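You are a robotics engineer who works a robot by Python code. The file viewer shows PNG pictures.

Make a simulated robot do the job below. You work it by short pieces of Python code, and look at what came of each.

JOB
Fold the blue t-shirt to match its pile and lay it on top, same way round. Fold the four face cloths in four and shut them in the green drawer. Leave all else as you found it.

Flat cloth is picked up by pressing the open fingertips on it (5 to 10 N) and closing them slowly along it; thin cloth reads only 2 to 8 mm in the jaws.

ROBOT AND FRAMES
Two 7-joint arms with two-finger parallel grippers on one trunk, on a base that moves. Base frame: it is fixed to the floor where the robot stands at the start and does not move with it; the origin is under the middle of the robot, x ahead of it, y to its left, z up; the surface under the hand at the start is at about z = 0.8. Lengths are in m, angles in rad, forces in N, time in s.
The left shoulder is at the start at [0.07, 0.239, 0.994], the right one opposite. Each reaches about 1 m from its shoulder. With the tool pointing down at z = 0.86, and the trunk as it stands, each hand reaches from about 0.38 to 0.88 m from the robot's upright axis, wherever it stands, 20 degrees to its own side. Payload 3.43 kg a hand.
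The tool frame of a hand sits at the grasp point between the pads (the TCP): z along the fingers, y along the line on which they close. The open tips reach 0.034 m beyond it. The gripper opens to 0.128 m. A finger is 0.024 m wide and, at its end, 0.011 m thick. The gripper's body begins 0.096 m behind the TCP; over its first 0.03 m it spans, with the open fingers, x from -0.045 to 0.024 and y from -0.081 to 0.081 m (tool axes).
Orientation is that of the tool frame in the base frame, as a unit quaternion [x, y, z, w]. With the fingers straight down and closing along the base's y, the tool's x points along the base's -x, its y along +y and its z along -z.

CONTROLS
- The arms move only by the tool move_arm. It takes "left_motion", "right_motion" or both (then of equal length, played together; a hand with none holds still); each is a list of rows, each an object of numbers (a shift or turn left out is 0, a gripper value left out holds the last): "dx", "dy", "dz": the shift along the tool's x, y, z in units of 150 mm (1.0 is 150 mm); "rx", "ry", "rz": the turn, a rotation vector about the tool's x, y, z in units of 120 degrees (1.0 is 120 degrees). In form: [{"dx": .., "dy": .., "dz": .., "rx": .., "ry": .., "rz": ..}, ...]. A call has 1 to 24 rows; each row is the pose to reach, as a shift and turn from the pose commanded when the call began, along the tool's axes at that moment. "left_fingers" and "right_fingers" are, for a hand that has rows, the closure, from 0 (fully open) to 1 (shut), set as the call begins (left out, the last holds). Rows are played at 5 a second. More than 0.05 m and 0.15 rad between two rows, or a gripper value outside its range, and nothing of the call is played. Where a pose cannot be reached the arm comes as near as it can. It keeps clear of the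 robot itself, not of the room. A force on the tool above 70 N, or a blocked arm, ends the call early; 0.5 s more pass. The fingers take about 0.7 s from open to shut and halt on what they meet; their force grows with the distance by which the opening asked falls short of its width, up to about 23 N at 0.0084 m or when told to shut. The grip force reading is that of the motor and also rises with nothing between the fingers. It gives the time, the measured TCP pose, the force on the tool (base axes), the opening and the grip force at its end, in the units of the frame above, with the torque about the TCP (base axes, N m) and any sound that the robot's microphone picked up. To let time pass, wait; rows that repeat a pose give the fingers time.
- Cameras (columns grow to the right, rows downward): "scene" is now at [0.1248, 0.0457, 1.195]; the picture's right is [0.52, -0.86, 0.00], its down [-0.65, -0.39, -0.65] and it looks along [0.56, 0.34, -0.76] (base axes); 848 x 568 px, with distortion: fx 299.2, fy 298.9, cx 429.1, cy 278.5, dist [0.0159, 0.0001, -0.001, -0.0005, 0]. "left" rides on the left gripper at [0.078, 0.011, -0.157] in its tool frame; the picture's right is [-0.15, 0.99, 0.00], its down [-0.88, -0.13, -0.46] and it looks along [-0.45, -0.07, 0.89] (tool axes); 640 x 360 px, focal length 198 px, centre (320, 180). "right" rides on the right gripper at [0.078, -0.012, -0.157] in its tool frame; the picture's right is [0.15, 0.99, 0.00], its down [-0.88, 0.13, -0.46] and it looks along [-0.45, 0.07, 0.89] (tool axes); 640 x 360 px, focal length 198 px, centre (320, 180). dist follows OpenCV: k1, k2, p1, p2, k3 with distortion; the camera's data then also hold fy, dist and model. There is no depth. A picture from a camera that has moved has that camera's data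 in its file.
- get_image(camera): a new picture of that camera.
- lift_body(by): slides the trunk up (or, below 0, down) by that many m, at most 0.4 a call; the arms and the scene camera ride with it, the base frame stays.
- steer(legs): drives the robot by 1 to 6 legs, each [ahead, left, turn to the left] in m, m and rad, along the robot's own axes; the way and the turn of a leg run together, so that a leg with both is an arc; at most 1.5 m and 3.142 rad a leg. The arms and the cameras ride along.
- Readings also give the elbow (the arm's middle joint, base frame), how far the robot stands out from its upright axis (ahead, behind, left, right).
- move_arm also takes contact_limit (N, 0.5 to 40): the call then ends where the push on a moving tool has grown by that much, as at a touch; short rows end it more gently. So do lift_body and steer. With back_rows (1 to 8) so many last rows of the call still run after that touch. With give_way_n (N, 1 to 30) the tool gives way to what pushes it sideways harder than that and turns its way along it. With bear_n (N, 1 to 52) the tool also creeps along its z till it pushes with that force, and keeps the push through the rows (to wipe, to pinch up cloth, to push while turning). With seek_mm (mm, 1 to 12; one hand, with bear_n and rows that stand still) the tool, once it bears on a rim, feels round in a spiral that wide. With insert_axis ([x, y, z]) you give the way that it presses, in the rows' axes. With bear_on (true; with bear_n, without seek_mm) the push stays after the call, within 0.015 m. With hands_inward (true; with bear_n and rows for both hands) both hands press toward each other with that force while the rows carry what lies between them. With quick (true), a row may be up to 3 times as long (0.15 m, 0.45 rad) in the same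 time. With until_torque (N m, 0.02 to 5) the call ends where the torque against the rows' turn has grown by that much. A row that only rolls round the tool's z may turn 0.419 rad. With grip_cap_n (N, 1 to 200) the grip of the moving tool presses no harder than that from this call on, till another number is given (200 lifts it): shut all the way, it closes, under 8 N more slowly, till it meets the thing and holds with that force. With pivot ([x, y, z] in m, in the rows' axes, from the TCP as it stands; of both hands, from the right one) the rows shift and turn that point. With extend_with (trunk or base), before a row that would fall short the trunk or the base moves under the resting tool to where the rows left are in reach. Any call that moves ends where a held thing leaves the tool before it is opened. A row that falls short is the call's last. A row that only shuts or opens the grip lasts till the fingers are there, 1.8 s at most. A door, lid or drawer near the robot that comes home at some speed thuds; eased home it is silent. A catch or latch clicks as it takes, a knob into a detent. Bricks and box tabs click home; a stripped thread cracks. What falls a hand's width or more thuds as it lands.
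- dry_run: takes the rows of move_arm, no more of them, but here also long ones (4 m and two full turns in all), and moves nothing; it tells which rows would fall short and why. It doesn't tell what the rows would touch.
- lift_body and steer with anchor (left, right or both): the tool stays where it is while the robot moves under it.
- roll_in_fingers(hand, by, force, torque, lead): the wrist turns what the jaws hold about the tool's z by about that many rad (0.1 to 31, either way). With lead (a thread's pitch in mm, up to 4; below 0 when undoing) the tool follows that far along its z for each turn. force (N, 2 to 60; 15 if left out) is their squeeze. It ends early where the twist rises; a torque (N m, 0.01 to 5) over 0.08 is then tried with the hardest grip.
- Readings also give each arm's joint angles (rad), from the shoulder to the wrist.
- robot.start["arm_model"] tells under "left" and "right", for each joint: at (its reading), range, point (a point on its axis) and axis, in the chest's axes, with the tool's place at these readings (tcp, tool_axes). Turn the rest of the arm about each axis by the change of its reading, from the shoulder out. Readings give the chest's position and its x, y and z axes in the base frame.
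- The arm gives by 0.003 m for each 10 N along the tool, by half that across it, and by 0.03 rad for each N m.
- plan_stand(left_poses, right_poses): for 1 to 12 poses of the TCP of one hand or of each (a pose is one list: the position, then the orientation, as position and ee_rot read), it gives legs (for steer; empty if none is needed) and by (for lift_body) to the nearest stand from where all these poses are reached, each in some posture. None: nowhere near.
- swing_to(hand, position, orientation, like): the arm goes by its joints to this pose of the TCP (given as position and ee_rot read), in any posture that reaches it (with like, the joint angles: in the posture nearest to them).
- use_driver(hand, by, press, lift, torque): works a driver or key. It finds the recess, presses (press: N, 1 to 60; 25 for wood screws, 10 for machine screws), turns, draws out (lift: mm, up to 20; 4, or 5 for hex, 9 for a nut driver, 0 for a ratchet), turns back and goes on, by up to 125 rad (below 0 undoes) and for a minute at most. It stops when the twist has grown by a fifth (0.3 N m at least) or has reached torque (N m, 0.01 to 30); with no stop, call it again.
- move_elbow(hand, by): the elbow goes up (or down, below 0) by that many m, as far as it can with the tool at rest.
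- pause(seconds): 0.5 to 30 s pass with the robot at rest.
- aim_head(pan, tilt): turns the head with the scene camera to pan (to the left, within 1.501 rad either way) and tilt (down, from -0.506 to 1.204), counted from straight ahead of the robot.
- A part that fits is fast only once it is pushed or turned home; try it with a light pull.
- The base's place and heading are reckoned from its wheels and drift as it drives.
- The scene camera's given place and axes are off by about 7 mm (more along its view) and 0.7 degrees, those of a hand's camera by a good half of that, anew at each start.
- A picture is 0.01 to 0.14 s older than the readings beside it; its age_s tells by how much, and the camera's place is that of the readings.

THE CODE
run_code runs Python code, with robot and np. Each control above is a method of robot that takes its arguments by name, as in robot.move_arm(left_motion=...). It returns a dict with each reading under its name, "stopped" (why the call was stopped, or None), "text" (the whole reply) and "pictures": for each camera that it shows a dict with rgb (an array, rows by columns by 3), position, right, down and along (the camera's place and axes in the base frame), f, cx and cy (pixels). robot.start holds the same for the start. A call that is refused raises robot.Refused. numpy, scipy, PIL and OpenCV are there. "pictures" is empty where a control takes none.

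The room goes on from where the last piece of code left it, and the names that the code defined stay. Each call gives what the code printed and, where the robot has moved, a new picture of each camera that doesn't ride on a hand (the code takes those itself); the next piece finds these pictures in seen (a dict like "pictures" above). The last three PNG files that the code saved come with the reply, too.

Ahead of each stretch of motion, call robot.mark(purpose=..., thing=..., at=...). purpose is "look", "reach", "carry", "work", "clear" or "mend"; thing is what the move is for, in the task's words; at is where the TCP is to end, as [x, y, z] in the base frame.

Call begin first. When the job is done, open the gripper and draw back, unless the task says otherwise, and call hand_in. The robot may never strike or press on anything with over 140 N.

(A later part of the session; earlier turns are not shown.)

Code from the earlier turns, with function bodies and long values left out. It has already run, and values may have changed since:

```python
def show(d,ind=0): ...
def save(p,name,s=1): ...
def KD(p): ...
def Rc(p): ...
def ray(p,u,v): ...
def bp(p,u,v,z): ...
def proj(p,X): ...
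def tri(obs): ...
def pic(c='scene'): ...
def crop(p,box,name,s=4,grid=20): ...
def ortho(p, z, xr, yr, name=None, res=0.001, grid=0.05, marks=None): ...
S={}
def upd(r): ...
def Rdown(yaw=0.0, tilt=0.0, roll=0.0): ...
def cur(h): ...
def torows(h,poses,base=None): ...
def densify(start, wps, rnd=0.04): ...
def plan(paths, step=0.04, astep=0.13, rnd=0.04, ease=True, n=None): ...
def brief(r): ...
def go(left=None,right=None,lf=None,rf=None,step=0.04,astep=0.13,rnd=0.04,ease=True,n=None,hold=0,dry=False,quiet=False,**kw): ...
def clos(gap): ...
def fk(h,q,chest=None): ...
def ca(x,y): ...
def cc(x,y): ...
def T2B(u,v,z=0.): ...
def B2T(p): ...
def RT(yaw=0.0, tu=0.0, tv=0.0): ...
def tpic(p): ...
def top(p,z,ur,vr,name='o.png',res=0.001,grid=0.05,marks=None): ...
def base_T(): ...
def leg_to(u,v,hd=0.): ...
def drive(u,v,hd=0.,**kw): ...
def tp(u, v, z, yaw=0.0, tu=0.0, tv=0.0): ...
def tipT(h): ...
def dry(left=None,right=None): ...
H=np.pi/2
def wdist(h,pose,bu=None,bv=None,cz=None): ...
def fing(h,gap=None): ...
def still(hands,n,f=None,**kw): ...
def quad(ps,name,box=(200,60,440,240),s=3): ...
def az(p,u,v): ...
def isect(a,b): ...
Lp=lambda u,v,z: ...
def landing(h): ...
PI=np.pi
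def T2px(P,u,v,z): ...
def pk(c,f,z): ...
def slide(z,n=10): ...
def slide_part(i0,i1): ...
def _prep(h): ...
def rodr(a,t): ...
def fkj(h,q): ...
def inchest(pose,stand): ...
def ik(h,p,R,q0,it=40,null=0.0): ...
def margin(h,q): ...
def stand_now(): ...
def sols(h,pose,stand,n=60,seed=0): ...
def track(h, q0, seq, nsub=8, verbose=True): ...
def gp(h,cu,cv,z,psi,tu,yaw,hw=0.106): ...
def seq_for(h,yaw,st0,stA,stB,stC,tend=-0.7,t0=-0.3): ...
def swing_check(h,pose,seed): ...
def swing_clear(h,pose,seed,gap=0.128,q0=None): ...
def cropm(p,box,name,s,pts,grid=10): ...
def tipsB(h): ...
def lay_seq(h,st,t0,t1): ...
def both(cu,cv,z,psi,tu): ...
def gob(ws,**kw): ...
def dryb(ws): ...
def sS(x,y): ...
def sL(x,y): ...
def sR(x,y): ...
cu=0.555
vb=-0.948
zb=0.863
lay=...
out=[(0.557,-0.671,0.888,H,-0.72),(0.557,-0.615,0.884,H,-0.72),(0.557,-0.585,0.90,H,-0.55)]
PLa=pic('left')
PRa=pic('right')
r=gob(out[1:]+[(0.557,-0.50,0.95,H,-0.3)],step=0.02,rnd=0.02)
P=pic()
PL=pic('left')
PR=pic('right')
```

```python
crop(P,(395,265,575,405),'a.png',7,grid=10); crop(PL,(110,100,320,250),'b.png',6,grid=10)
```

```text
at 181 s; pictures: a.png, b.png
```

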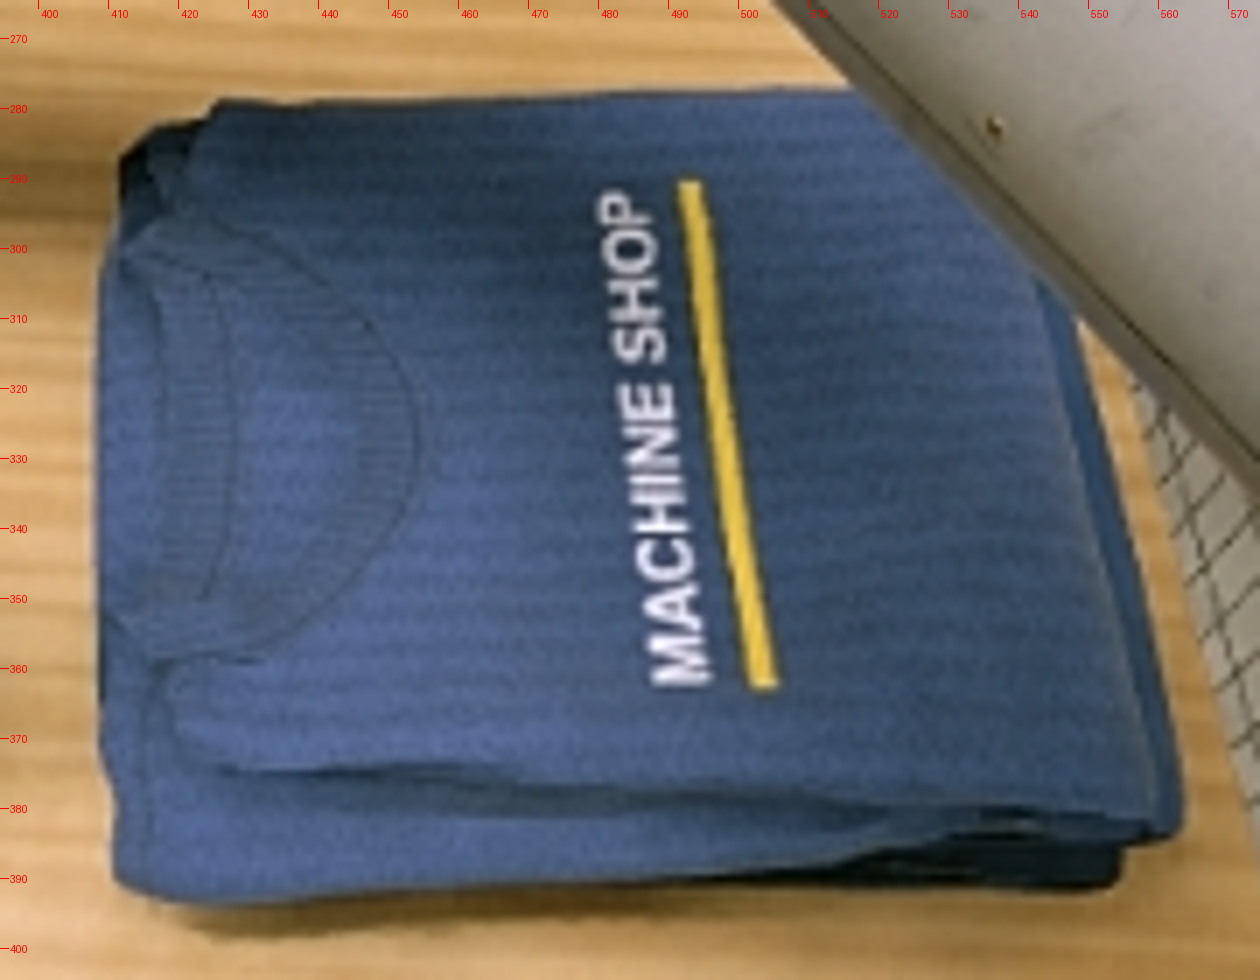

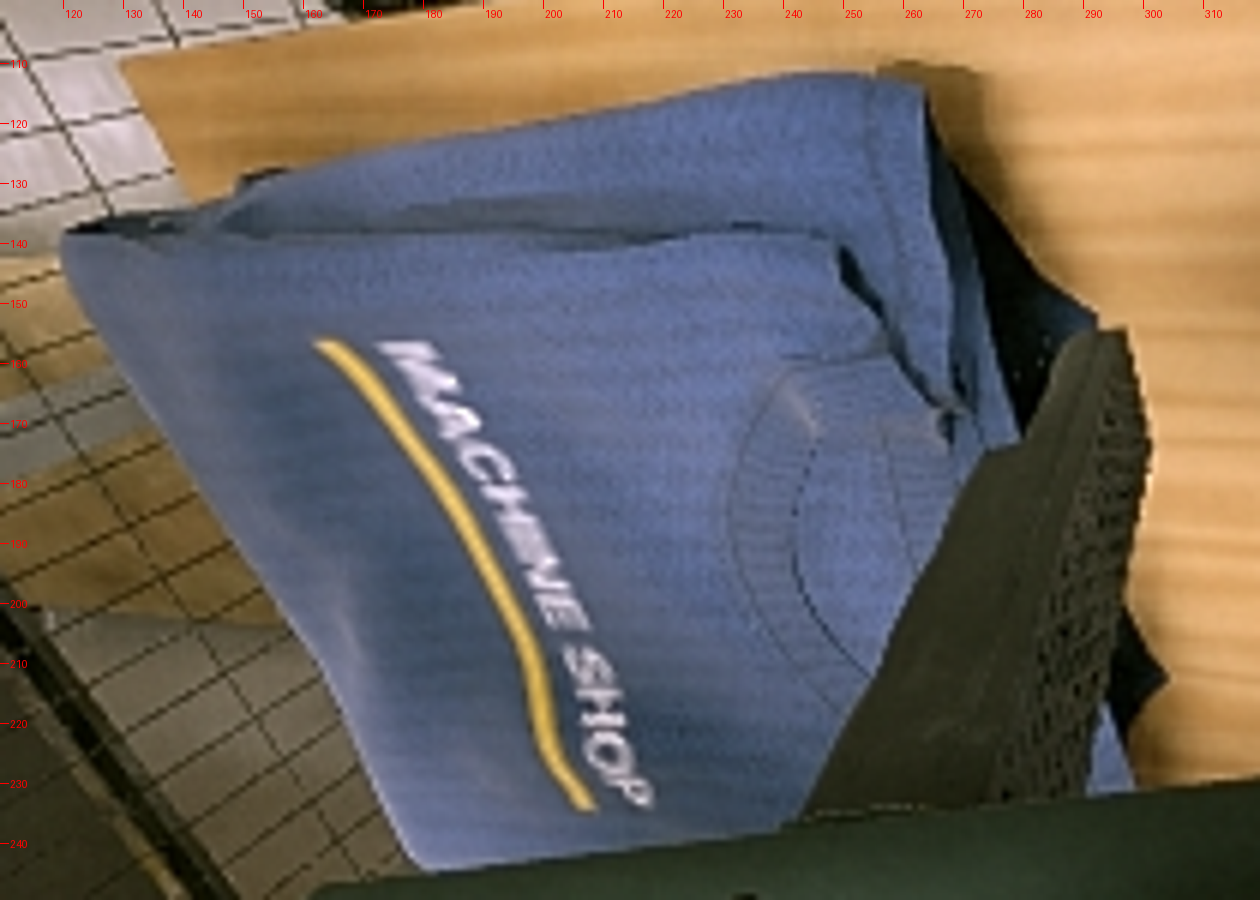

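```python
def sS(x,y): return (P,395+x/7-.5,265+y/7-.5-2.3)
def sL(x,y): return (PL,110+x/6-.5,100+y/6-.5)
for n,o in [('hem near corner',[sS(115,880),sL(922,90)]),('near shoulder',[sS(185,755),sL(835,238)]),('bar near',[sS(763,688),sL(322,342)]),('bar far',[sS(688,182),sL(585,810)]),('fold near',[sS(1150,815),sL(63,232)])]:
    X,e=tri(o); print(n,B2T(X),e)
print('near edge',B2T(bp(*sS(230,904),0.858)),B2T(bp(*sS(600,878),0.86)),'far edge',B2T(bp(*sS(230,100),0.875)),B2T(bp(*sS(800,88),0.882)))
print('far edge by right cam',[B2T(bp(PR,u,v,0.872)) for u,v in[(385,119),(410,118),(450,119),(480,124)]])
```

```text
hem near corner [ 0.409  -0.6179  0.8504] [0.0005, 0.0005]
near shoulder [ 0.441  -0.6406  0.8732] [0.0015, 0.0015]
bar near [ 0.4578 -0.8272  0.889 ] [0.0005, 0.0005]
bar far [ 0.6556 -0.83    0.8837] [0.0017, 0.0017]
fold near [ 0.4208 -0.9471  0.8752] [0.0009, 0.0009]
near edge [ 0.3998 -0.6551  0.858 ] [ 0.4068 -0.7733  0.86  ] far edge [ 0.703  -0.6557  0.875 ] [ 0.7028 -0.8798  0.882 ]
far edge by right cam [array([ 0.7038, -0.6199,  0.872 ]), array([ 0.709 , -0.6639,  0.872 ]), array([ 0.7143, -0.7446,  0.872 ]), array([ 0.7118, -0.8191,  0.872 ])]
at 181 s; pictures: none, as the robot has not moved
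```

```python
robot.mark(purpose="reach", thing="orange face cloth", at=list(T2B(0.90,-0.72,0.98)))
drive(0.24,-0.47)
Lw=[tp(0.88,-0.42,0.94,0)]; Rw=[tp(0.88,-0.55,0.98,-PI),tp(0.88,-0.76,0.95,-PI)]
r=go(left=[tp(0.70,-0.30,0.96,0)]+Lw,right=Rw,dry=True)
P=pic(); crop(P,(400,230,640,350),'a.png',6,grid=10)
```

```text
t=183.6 | l [ 0.5721 -0.3646  0.982 ] F[-1.5  0.1 -1.1] gap 0.0399 gf 0.0 | r [ 0.787  -0.3877  0.9829] F[ 0.2 -0.2 -0.7] gap 0.0399 gf 0.0 
base [ 0.2411 -0.4793 -0.009 ]
dry 13 rows: every row is in reach
at 184 s; pictures: scene, a.png
```

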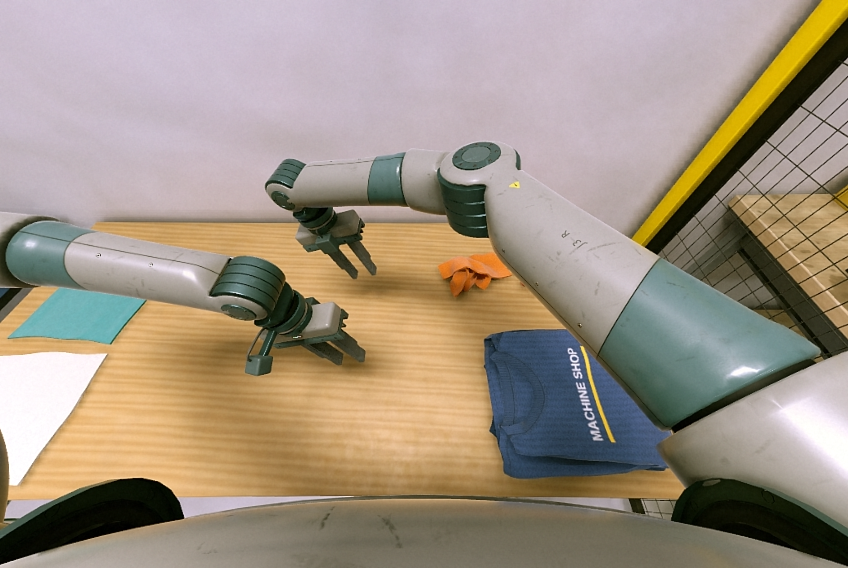

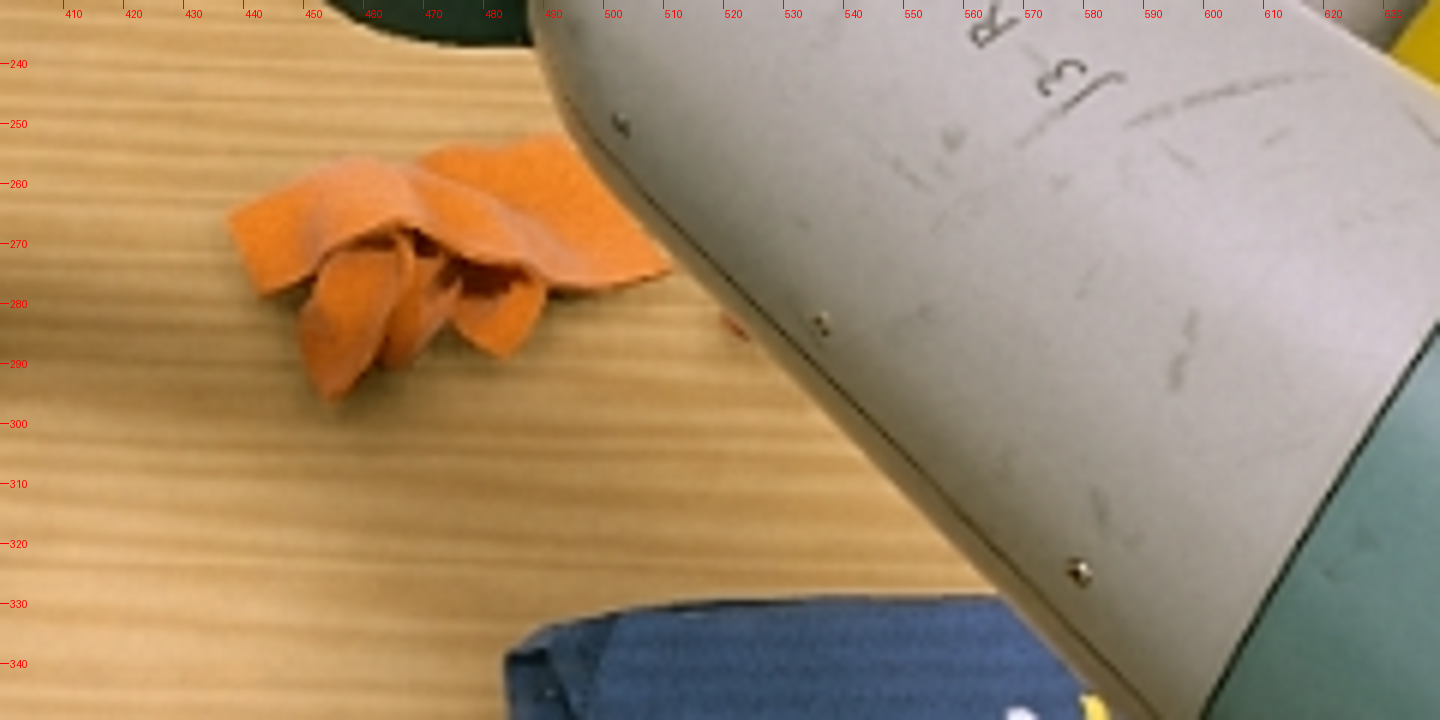

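```python
r=go(left=[tp(0.72,-0.36,0.96,-0.2),tp(0.92,-0.48,0.90,-0.4)],right=[tp(0.88,-0.55,0.97,-PI),tp(0.92,-0.73,0.90,-PI+0.4)],rnd=0.08)
PL=pic('left');PR=pic('right'); save(PL,'a.png',2); save(PR,'b.png',2)
P=pic()
```

```text
t=187.7 | l [ 0.8677 -0.5695  0.9342] F[ 0.2  0.  -0.1] gap 0.0399 gf 0.3 | r [ 0.8416 -0.8186  0.9337] F[-0.2 -0.1  0.2] gap 0.0399 gf 0.0 
   > left joints allow a turn about the tool's z of: [3.665, -2.269]
   > right joints allow a turn about the tool's z of: [5.76, -0.175]
at 188 s; pictures: scene, a.png, b.png
```

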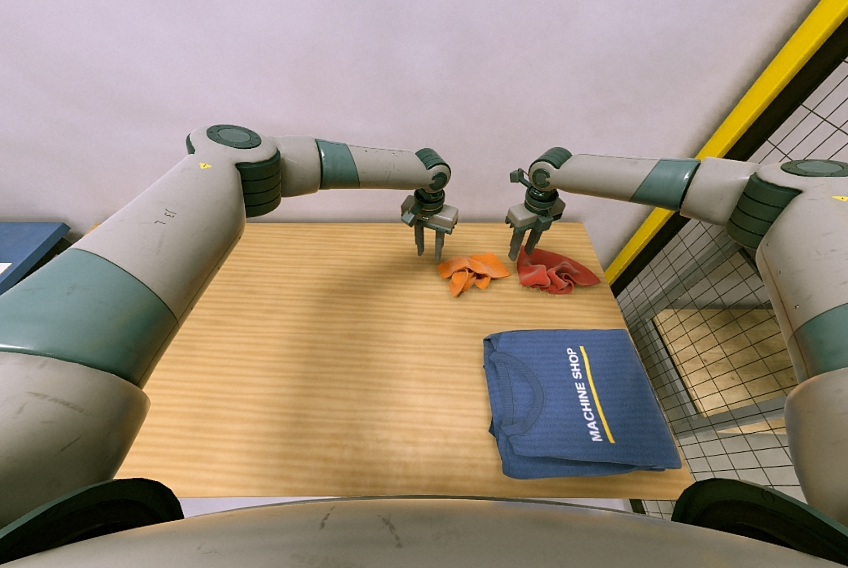

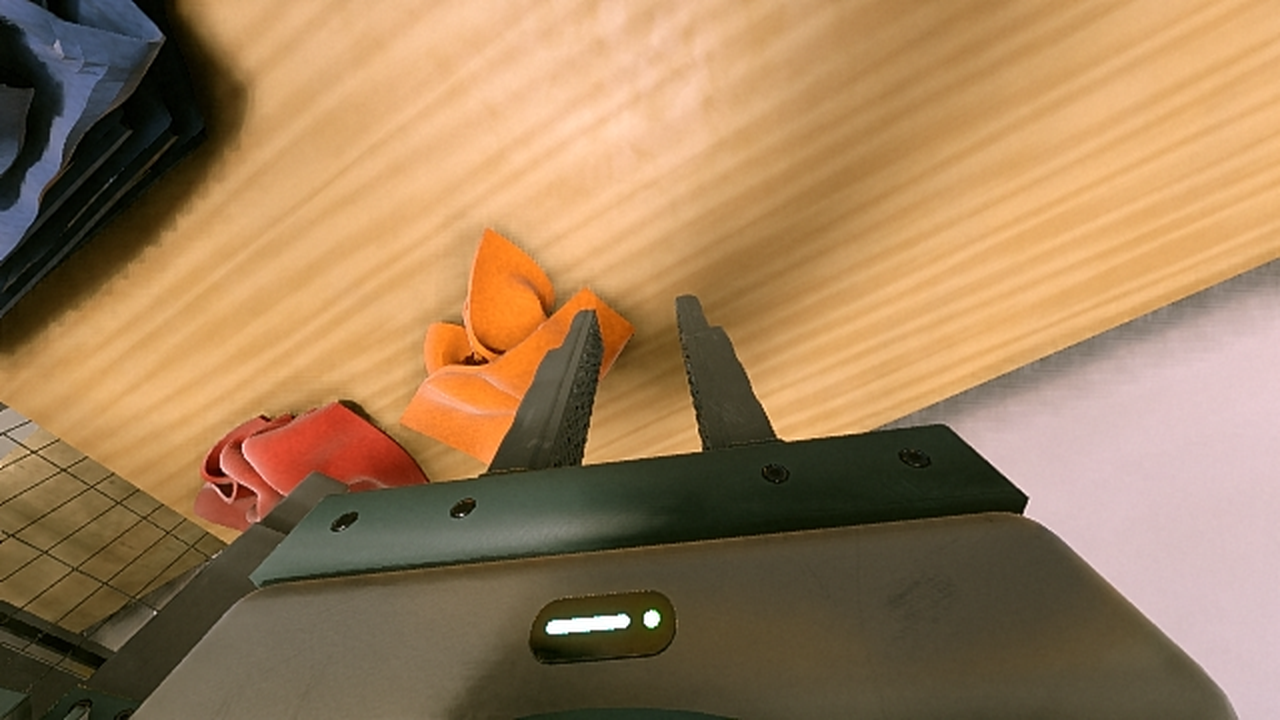

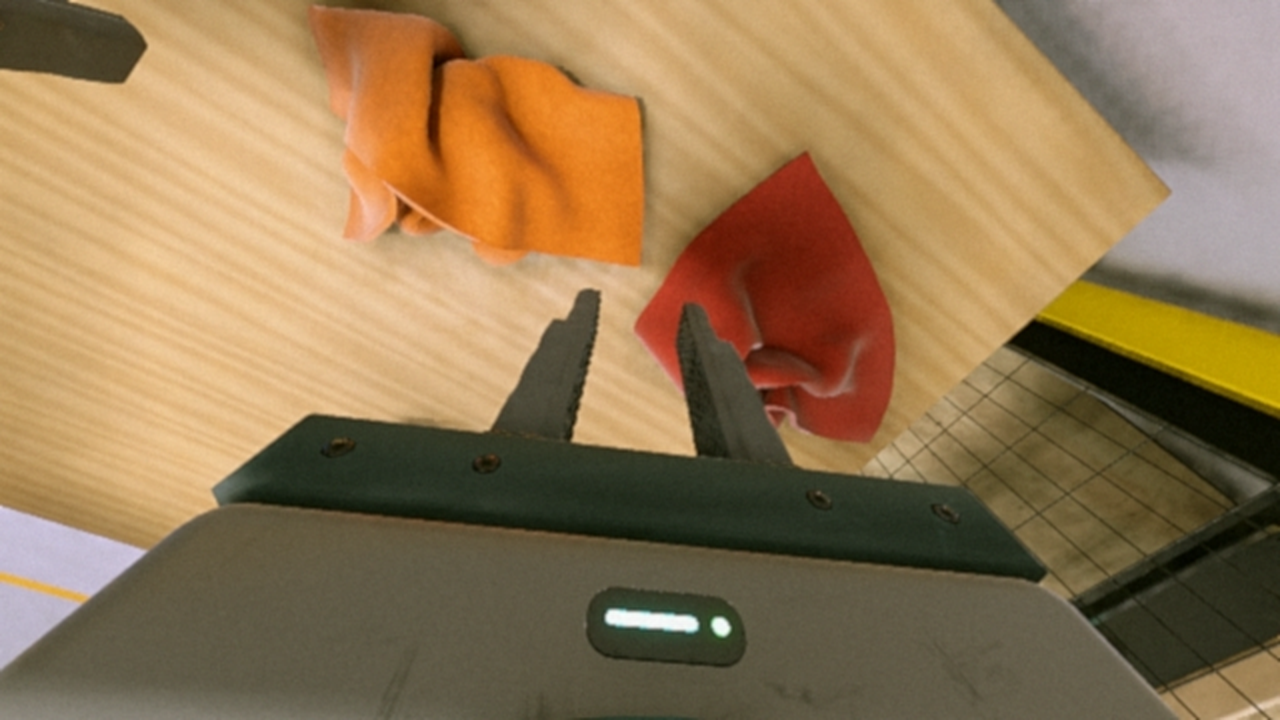

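```python
crop(PL,(190,100,330,240),'a.png',7,grid=10); crop(PR,(145,0,335,145),'b.png',6,grid=10); crop(P,(425,240,525,305),'c.png',12,grid=10)
```

```text
at 188 s; pictures: a.png, b.png, c.png
```

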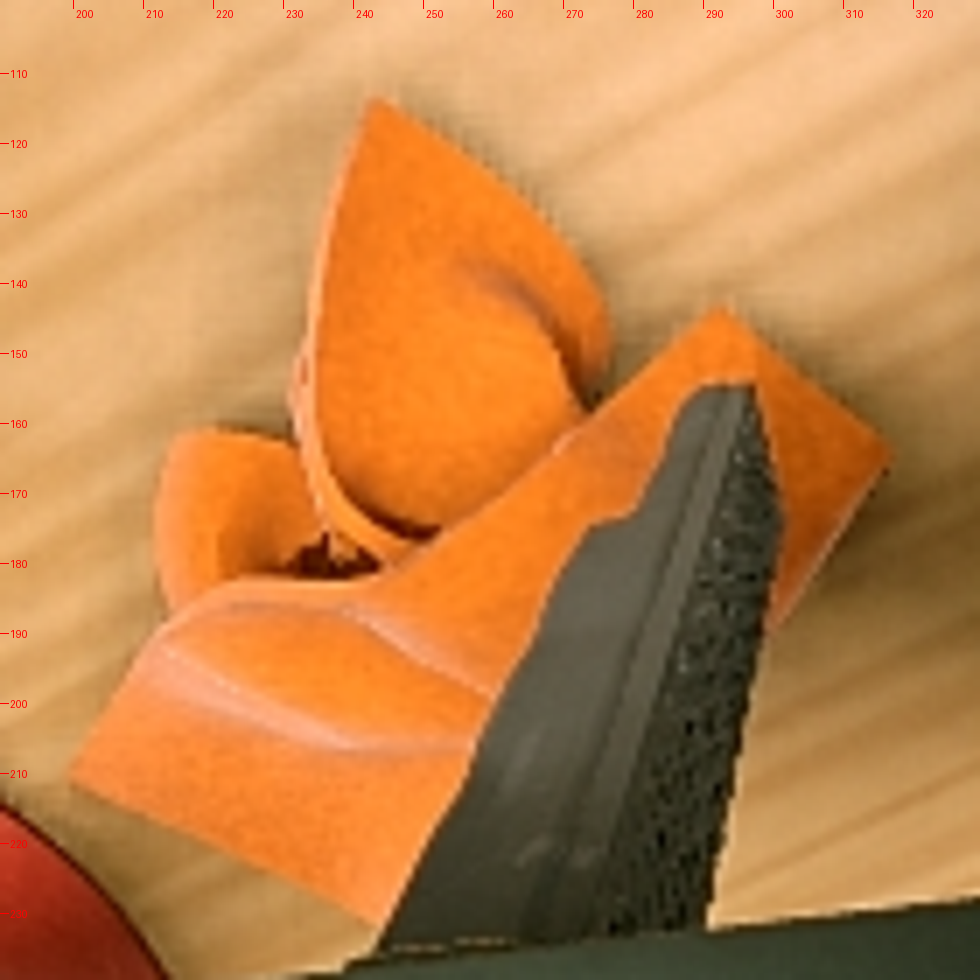

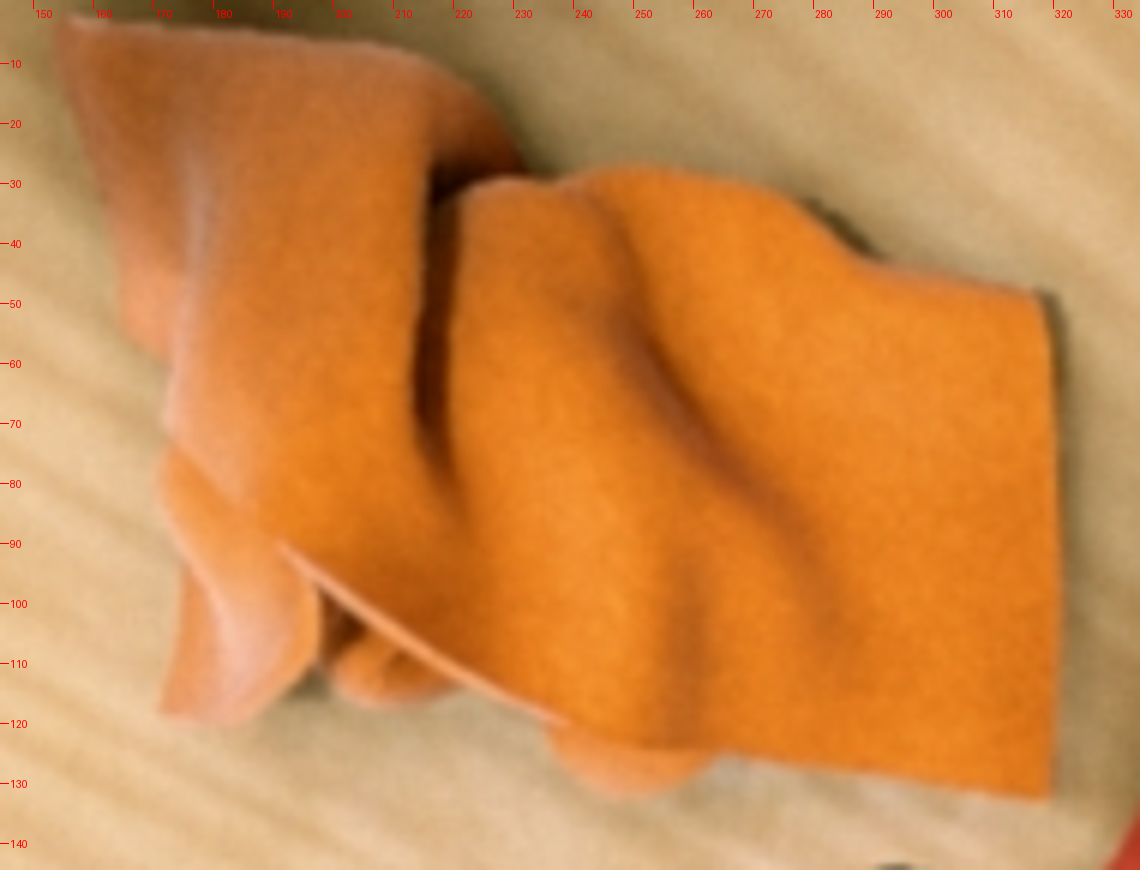

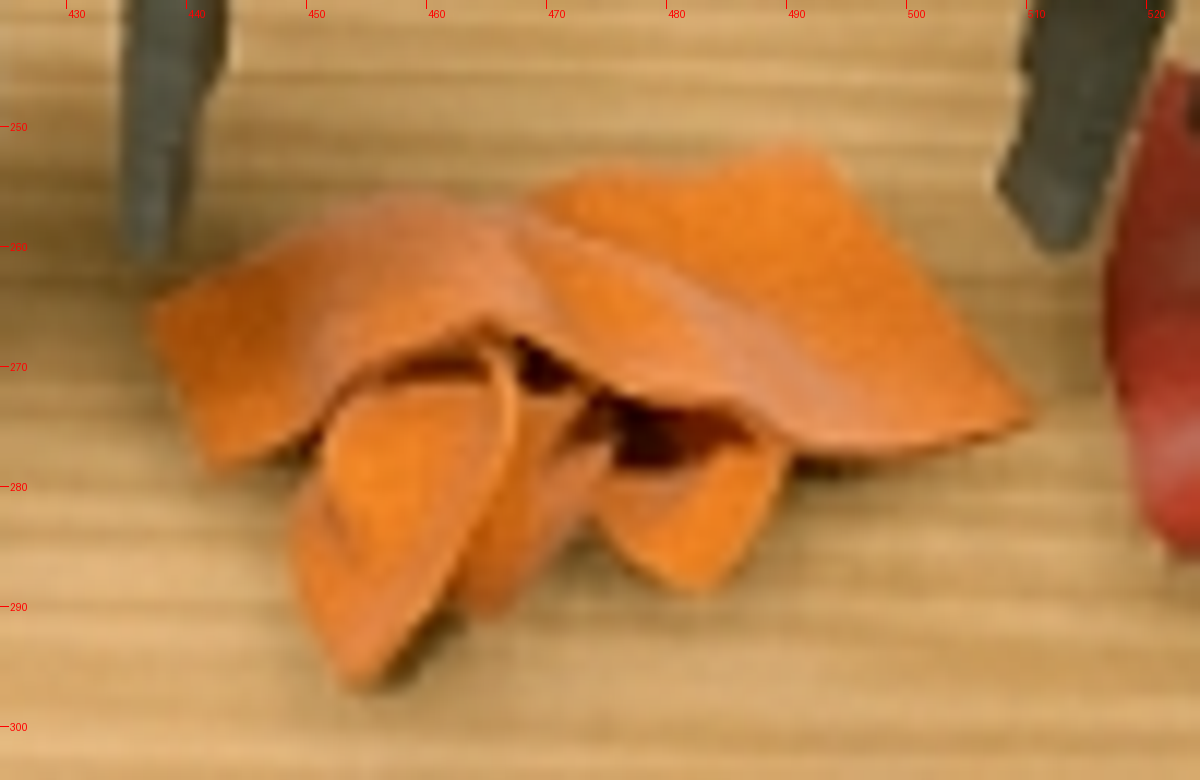

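```python
def cal(p,c):
    q=dict(p)
    if c=='scene': q['cy']=p['cy']+2.3; q['cx']=p['cx']+0.6
    if c=='right': q['position']=np.array(p['position'])+0.0027*np.array(p['down']); q['cy']=p['cy']-1.5; q['cx']=p['cx']-0.7
    if c=='left': q['cy']=p['cy']-0.7; q['cx']=p['cx']-0.5
    return q
def pic(c='scene'): return cal(robot.get_image(camera=c)['pictures'][c],c)
P=pic();PL=pic('left');PR=pic('right')
def cr(p,box,s): return lambda x,y:(p,box[0]+x/s-.5,box[1]+y/s-.5)
a=cr(PL,(190,100),7); b=cr(PR,(145,0),6); c=cr(P,(425,240),12)
for n,o in[('left corner',[a(722,305),c(215,472)]),('left fold',[a(893,452),b(55,15),c(145,315)]),('right corner',[a(68,778),b(1052,800),c(1040,415)]),('right fold',[b(1045,295),c(815,145)]),('front tip',[a(375,95),b(160,712),c(355,690)]),('hump',[a(385,575),b(280,540),c(485,322)])]:
    X,e=tri(o); print(n,B2T(X),e)
top(PL,0.806,(0.8,1.05),(-0.76,-0.44),'a.png',res=0.0004,grid=0.02)
top(PR,0.806,(0.8,1.1),(-1.02,-0.56),'b.png',res=0.0004,grid=0.02)
```

```text
left corner [ 0.9067 -0.5182  0.8068] [0.0011, 0.0011]
left fold [ 0.9518 -0.5018  0.8151] [0.0013, 0.0017, 0.0004]
right corner [ 0.9228 -0.7294  0.8052] [0.002, 0.0008, 0.0025]
right fold [ 1.0073 -0.6783  0.8182] [0.004, 0.004]
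front tip [ 0.837  -0.5477  0.8163] [0.0005, 0.0027, 0.0028]
hump [ 0.9055 -0.5823  0.8677] [0.0014, 0.001, 0.0016]
at 188 s; pictures: a.png, b.png
```

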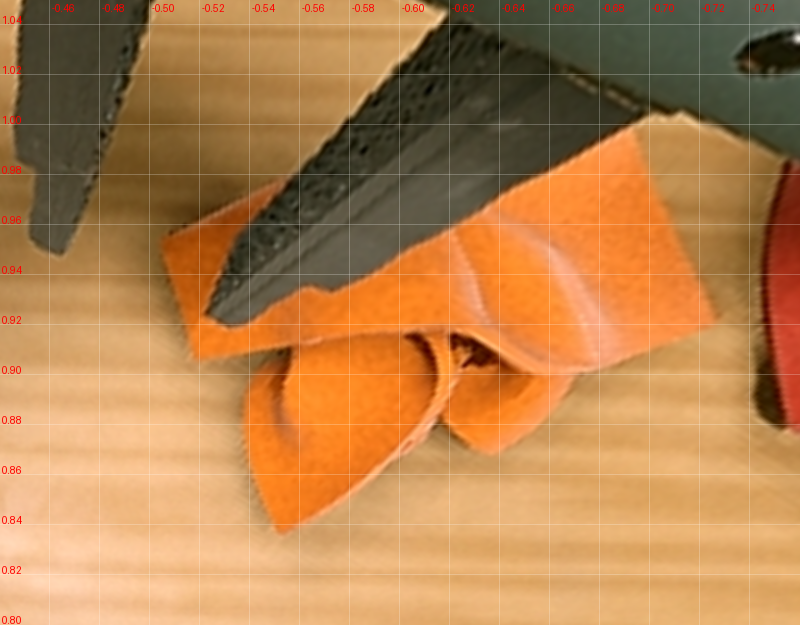

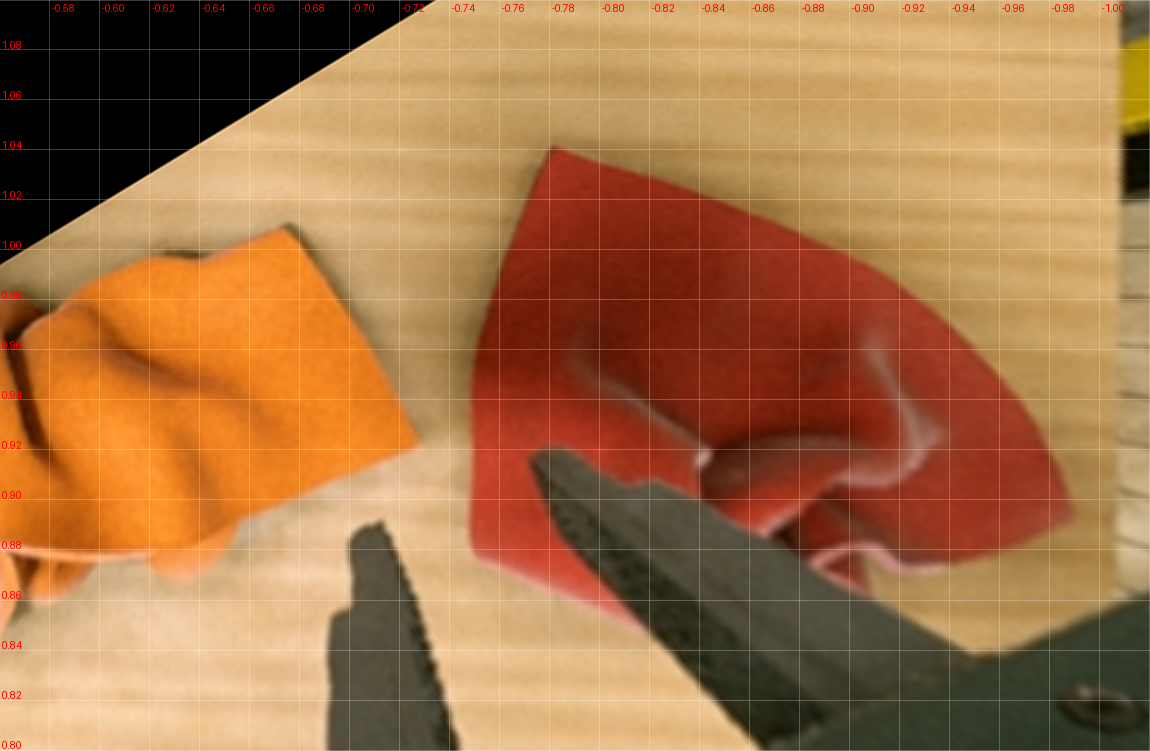

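```python
import inspect
ps=pic('scene'); pl=pic('left'); pr=pic('right')
save(ps,'s.png',1.5); save(pl,'l.png',2); save(pr,'r.png',2)
print(tipT('left'),tipT('right'))
```

```text
[ 0.9204 -0.4799  0.9002] [ 0.9192 -0.7305  0.8997]
at 188 s; pictures: s.png, l.png, r.png
```

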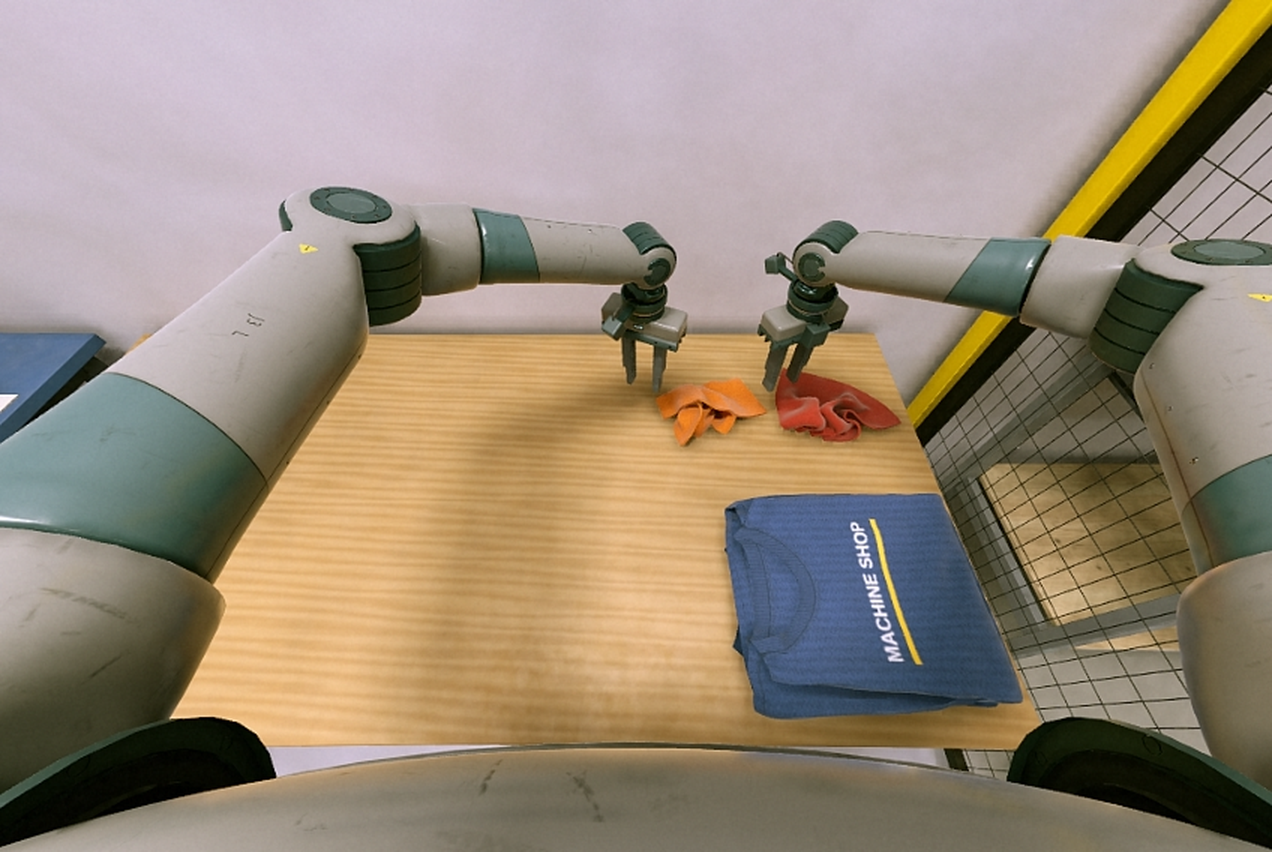

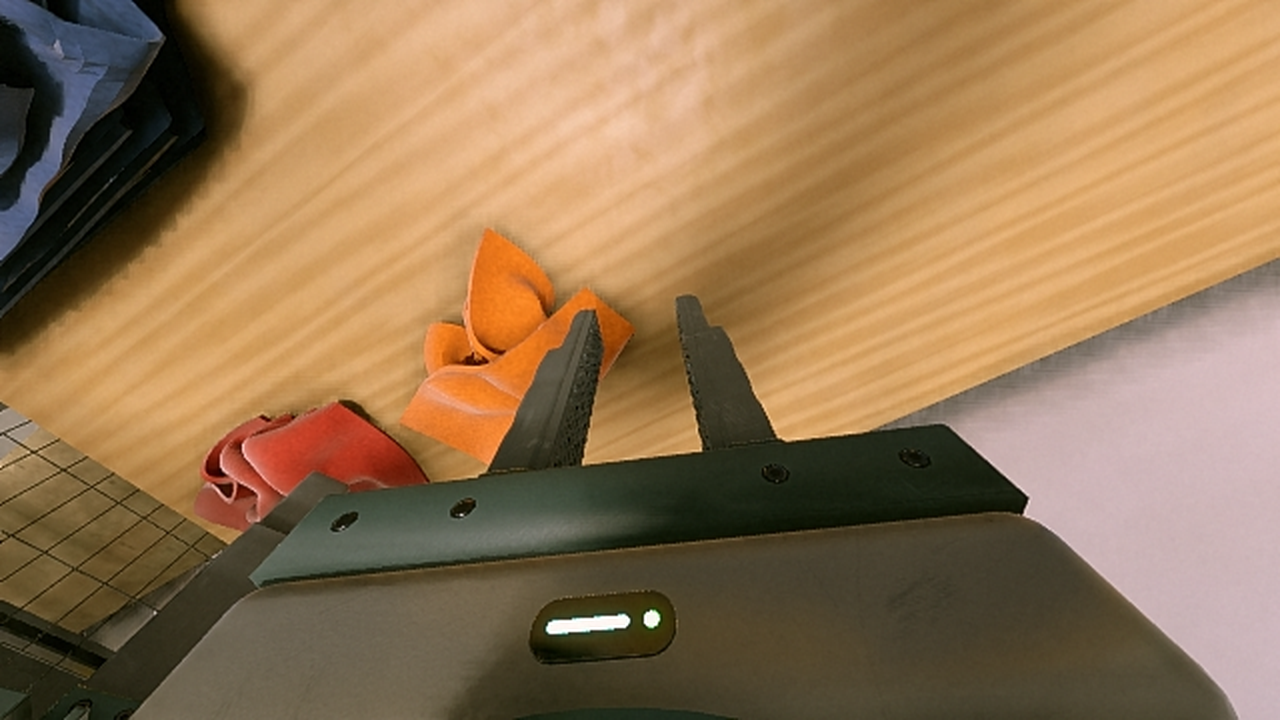

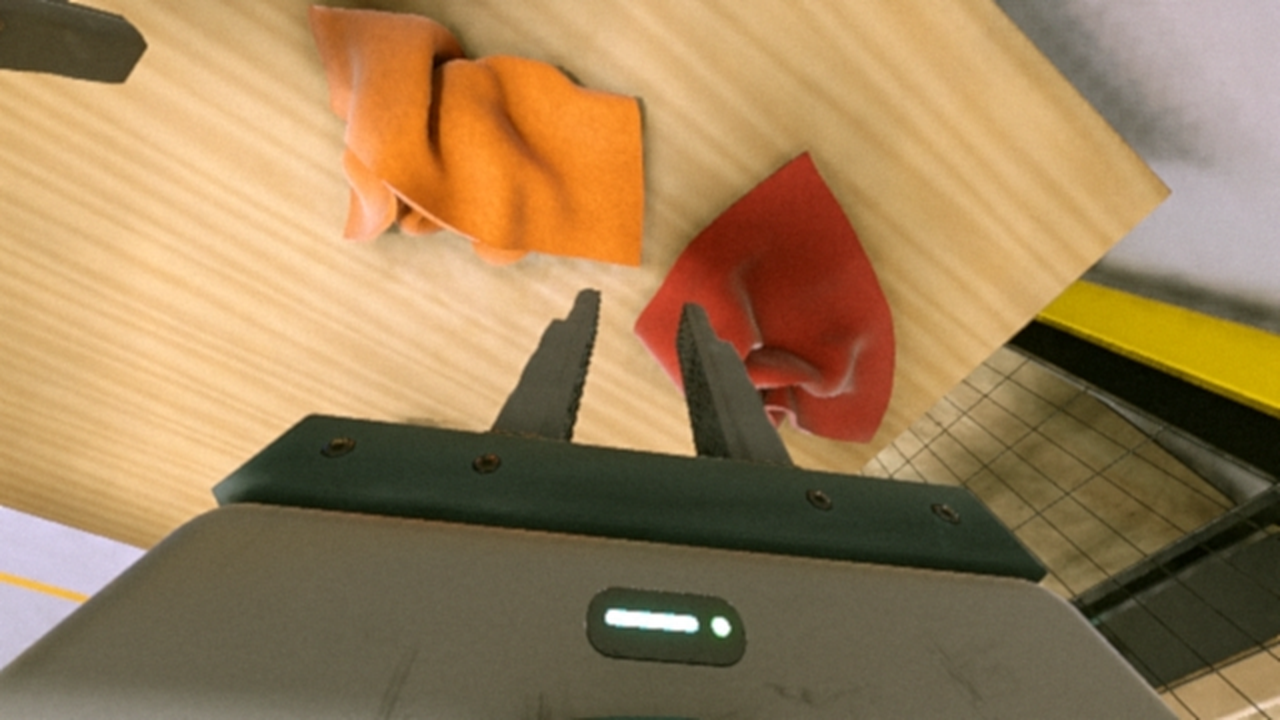

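```python
import datetime; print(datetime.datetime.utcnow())
crop(pl,(190,100,330,240),'l.png',7,20)
crop(pr,(140,0,340,150),'r.png',6,20)
crop(ps,(425,235,525,305),'s.png',11,10)
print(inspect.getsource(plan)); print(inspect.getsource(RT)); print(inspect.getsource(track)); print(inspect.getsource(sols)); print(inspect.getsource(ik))
print(S['text'])
```

```text
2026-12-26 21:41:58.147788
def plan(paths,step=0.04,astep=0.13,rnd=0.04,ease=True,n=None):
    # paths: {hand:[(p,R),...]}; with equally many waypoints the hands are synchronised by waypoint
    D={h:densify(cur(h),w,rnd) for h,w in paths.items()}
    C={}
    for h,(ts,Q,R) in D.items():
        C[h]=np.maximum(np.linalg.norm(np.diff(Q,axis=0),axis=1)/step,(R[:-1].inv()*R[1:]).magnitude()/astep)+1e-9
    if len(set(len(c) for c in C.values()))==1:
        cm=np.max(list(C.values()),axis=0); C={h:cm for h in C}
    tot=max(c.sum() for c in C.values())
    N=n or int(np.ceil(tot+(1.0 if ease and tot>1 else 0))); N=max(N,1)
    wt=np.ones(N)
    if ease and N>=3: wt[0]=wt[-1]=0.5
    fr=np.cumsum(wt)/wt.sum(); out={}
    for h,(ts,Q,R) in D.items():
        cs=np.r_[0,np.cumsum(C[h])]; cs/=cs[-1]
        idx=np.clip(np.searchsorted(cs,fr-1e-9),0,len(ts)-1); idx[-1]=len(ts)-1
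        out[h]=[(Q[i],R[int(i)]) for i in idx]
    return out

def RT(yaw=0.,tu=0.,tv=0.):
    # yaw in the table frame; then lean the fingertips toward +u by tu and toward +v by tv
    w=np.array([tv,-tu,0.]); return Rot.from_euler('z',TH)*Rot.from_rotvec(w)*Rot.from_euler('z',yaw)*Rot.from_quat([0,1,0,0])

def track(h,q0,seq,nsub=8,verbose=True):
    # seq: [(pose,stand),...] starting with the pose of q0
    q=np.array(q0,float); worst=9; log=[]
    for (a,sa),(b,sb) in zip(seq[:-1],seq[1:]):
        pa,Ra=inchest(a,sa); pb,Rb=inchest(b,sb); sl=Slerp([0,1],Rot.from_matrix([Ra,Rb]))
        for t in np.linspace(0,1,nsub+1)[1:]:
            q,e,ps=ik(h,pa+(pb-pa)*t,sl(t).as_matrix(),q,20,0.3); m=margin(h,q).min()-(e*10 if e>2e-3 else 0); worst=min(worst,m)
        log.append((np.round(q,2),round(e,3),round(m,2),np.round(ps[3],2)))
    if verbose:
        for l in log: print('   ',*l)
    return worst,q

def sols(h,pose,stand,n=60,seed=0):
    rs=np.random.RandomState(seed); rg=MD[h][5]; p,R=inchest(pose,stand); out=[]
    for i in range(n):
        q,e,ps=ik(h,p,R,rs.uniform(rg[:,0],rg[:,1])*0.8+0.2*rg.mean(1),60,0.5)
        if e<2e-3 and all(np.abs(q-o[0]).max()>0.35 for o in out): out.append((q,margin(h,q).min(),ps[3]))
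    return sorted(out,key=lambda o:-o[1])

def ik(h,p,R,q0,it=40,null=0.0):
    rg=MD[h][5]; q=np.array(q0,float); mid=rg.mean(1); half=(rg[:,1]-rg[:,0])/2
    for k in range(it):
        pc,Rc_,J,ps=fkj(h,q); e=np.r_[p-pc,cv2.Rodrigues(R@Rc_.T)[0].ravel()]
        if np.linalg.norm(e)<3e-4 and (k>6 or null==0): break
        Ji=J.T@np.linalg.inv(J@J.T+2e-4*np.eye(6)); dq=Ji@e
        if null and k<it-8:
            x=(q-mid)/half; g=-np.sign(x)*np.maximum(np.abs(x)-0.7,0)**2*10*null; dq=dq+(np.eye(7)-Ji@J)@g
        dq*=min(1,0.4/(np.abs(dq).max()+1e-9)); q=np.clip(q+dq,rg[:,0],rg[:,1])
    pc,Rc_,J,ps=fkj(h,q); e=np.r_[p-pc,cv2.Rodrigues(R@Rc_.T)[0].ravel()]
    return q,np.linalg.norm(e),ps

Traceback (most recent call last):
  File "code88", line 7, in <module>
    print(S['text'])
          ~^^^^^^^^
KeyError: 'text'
at 188 s; pictures: l.png, r.png, s.png
```

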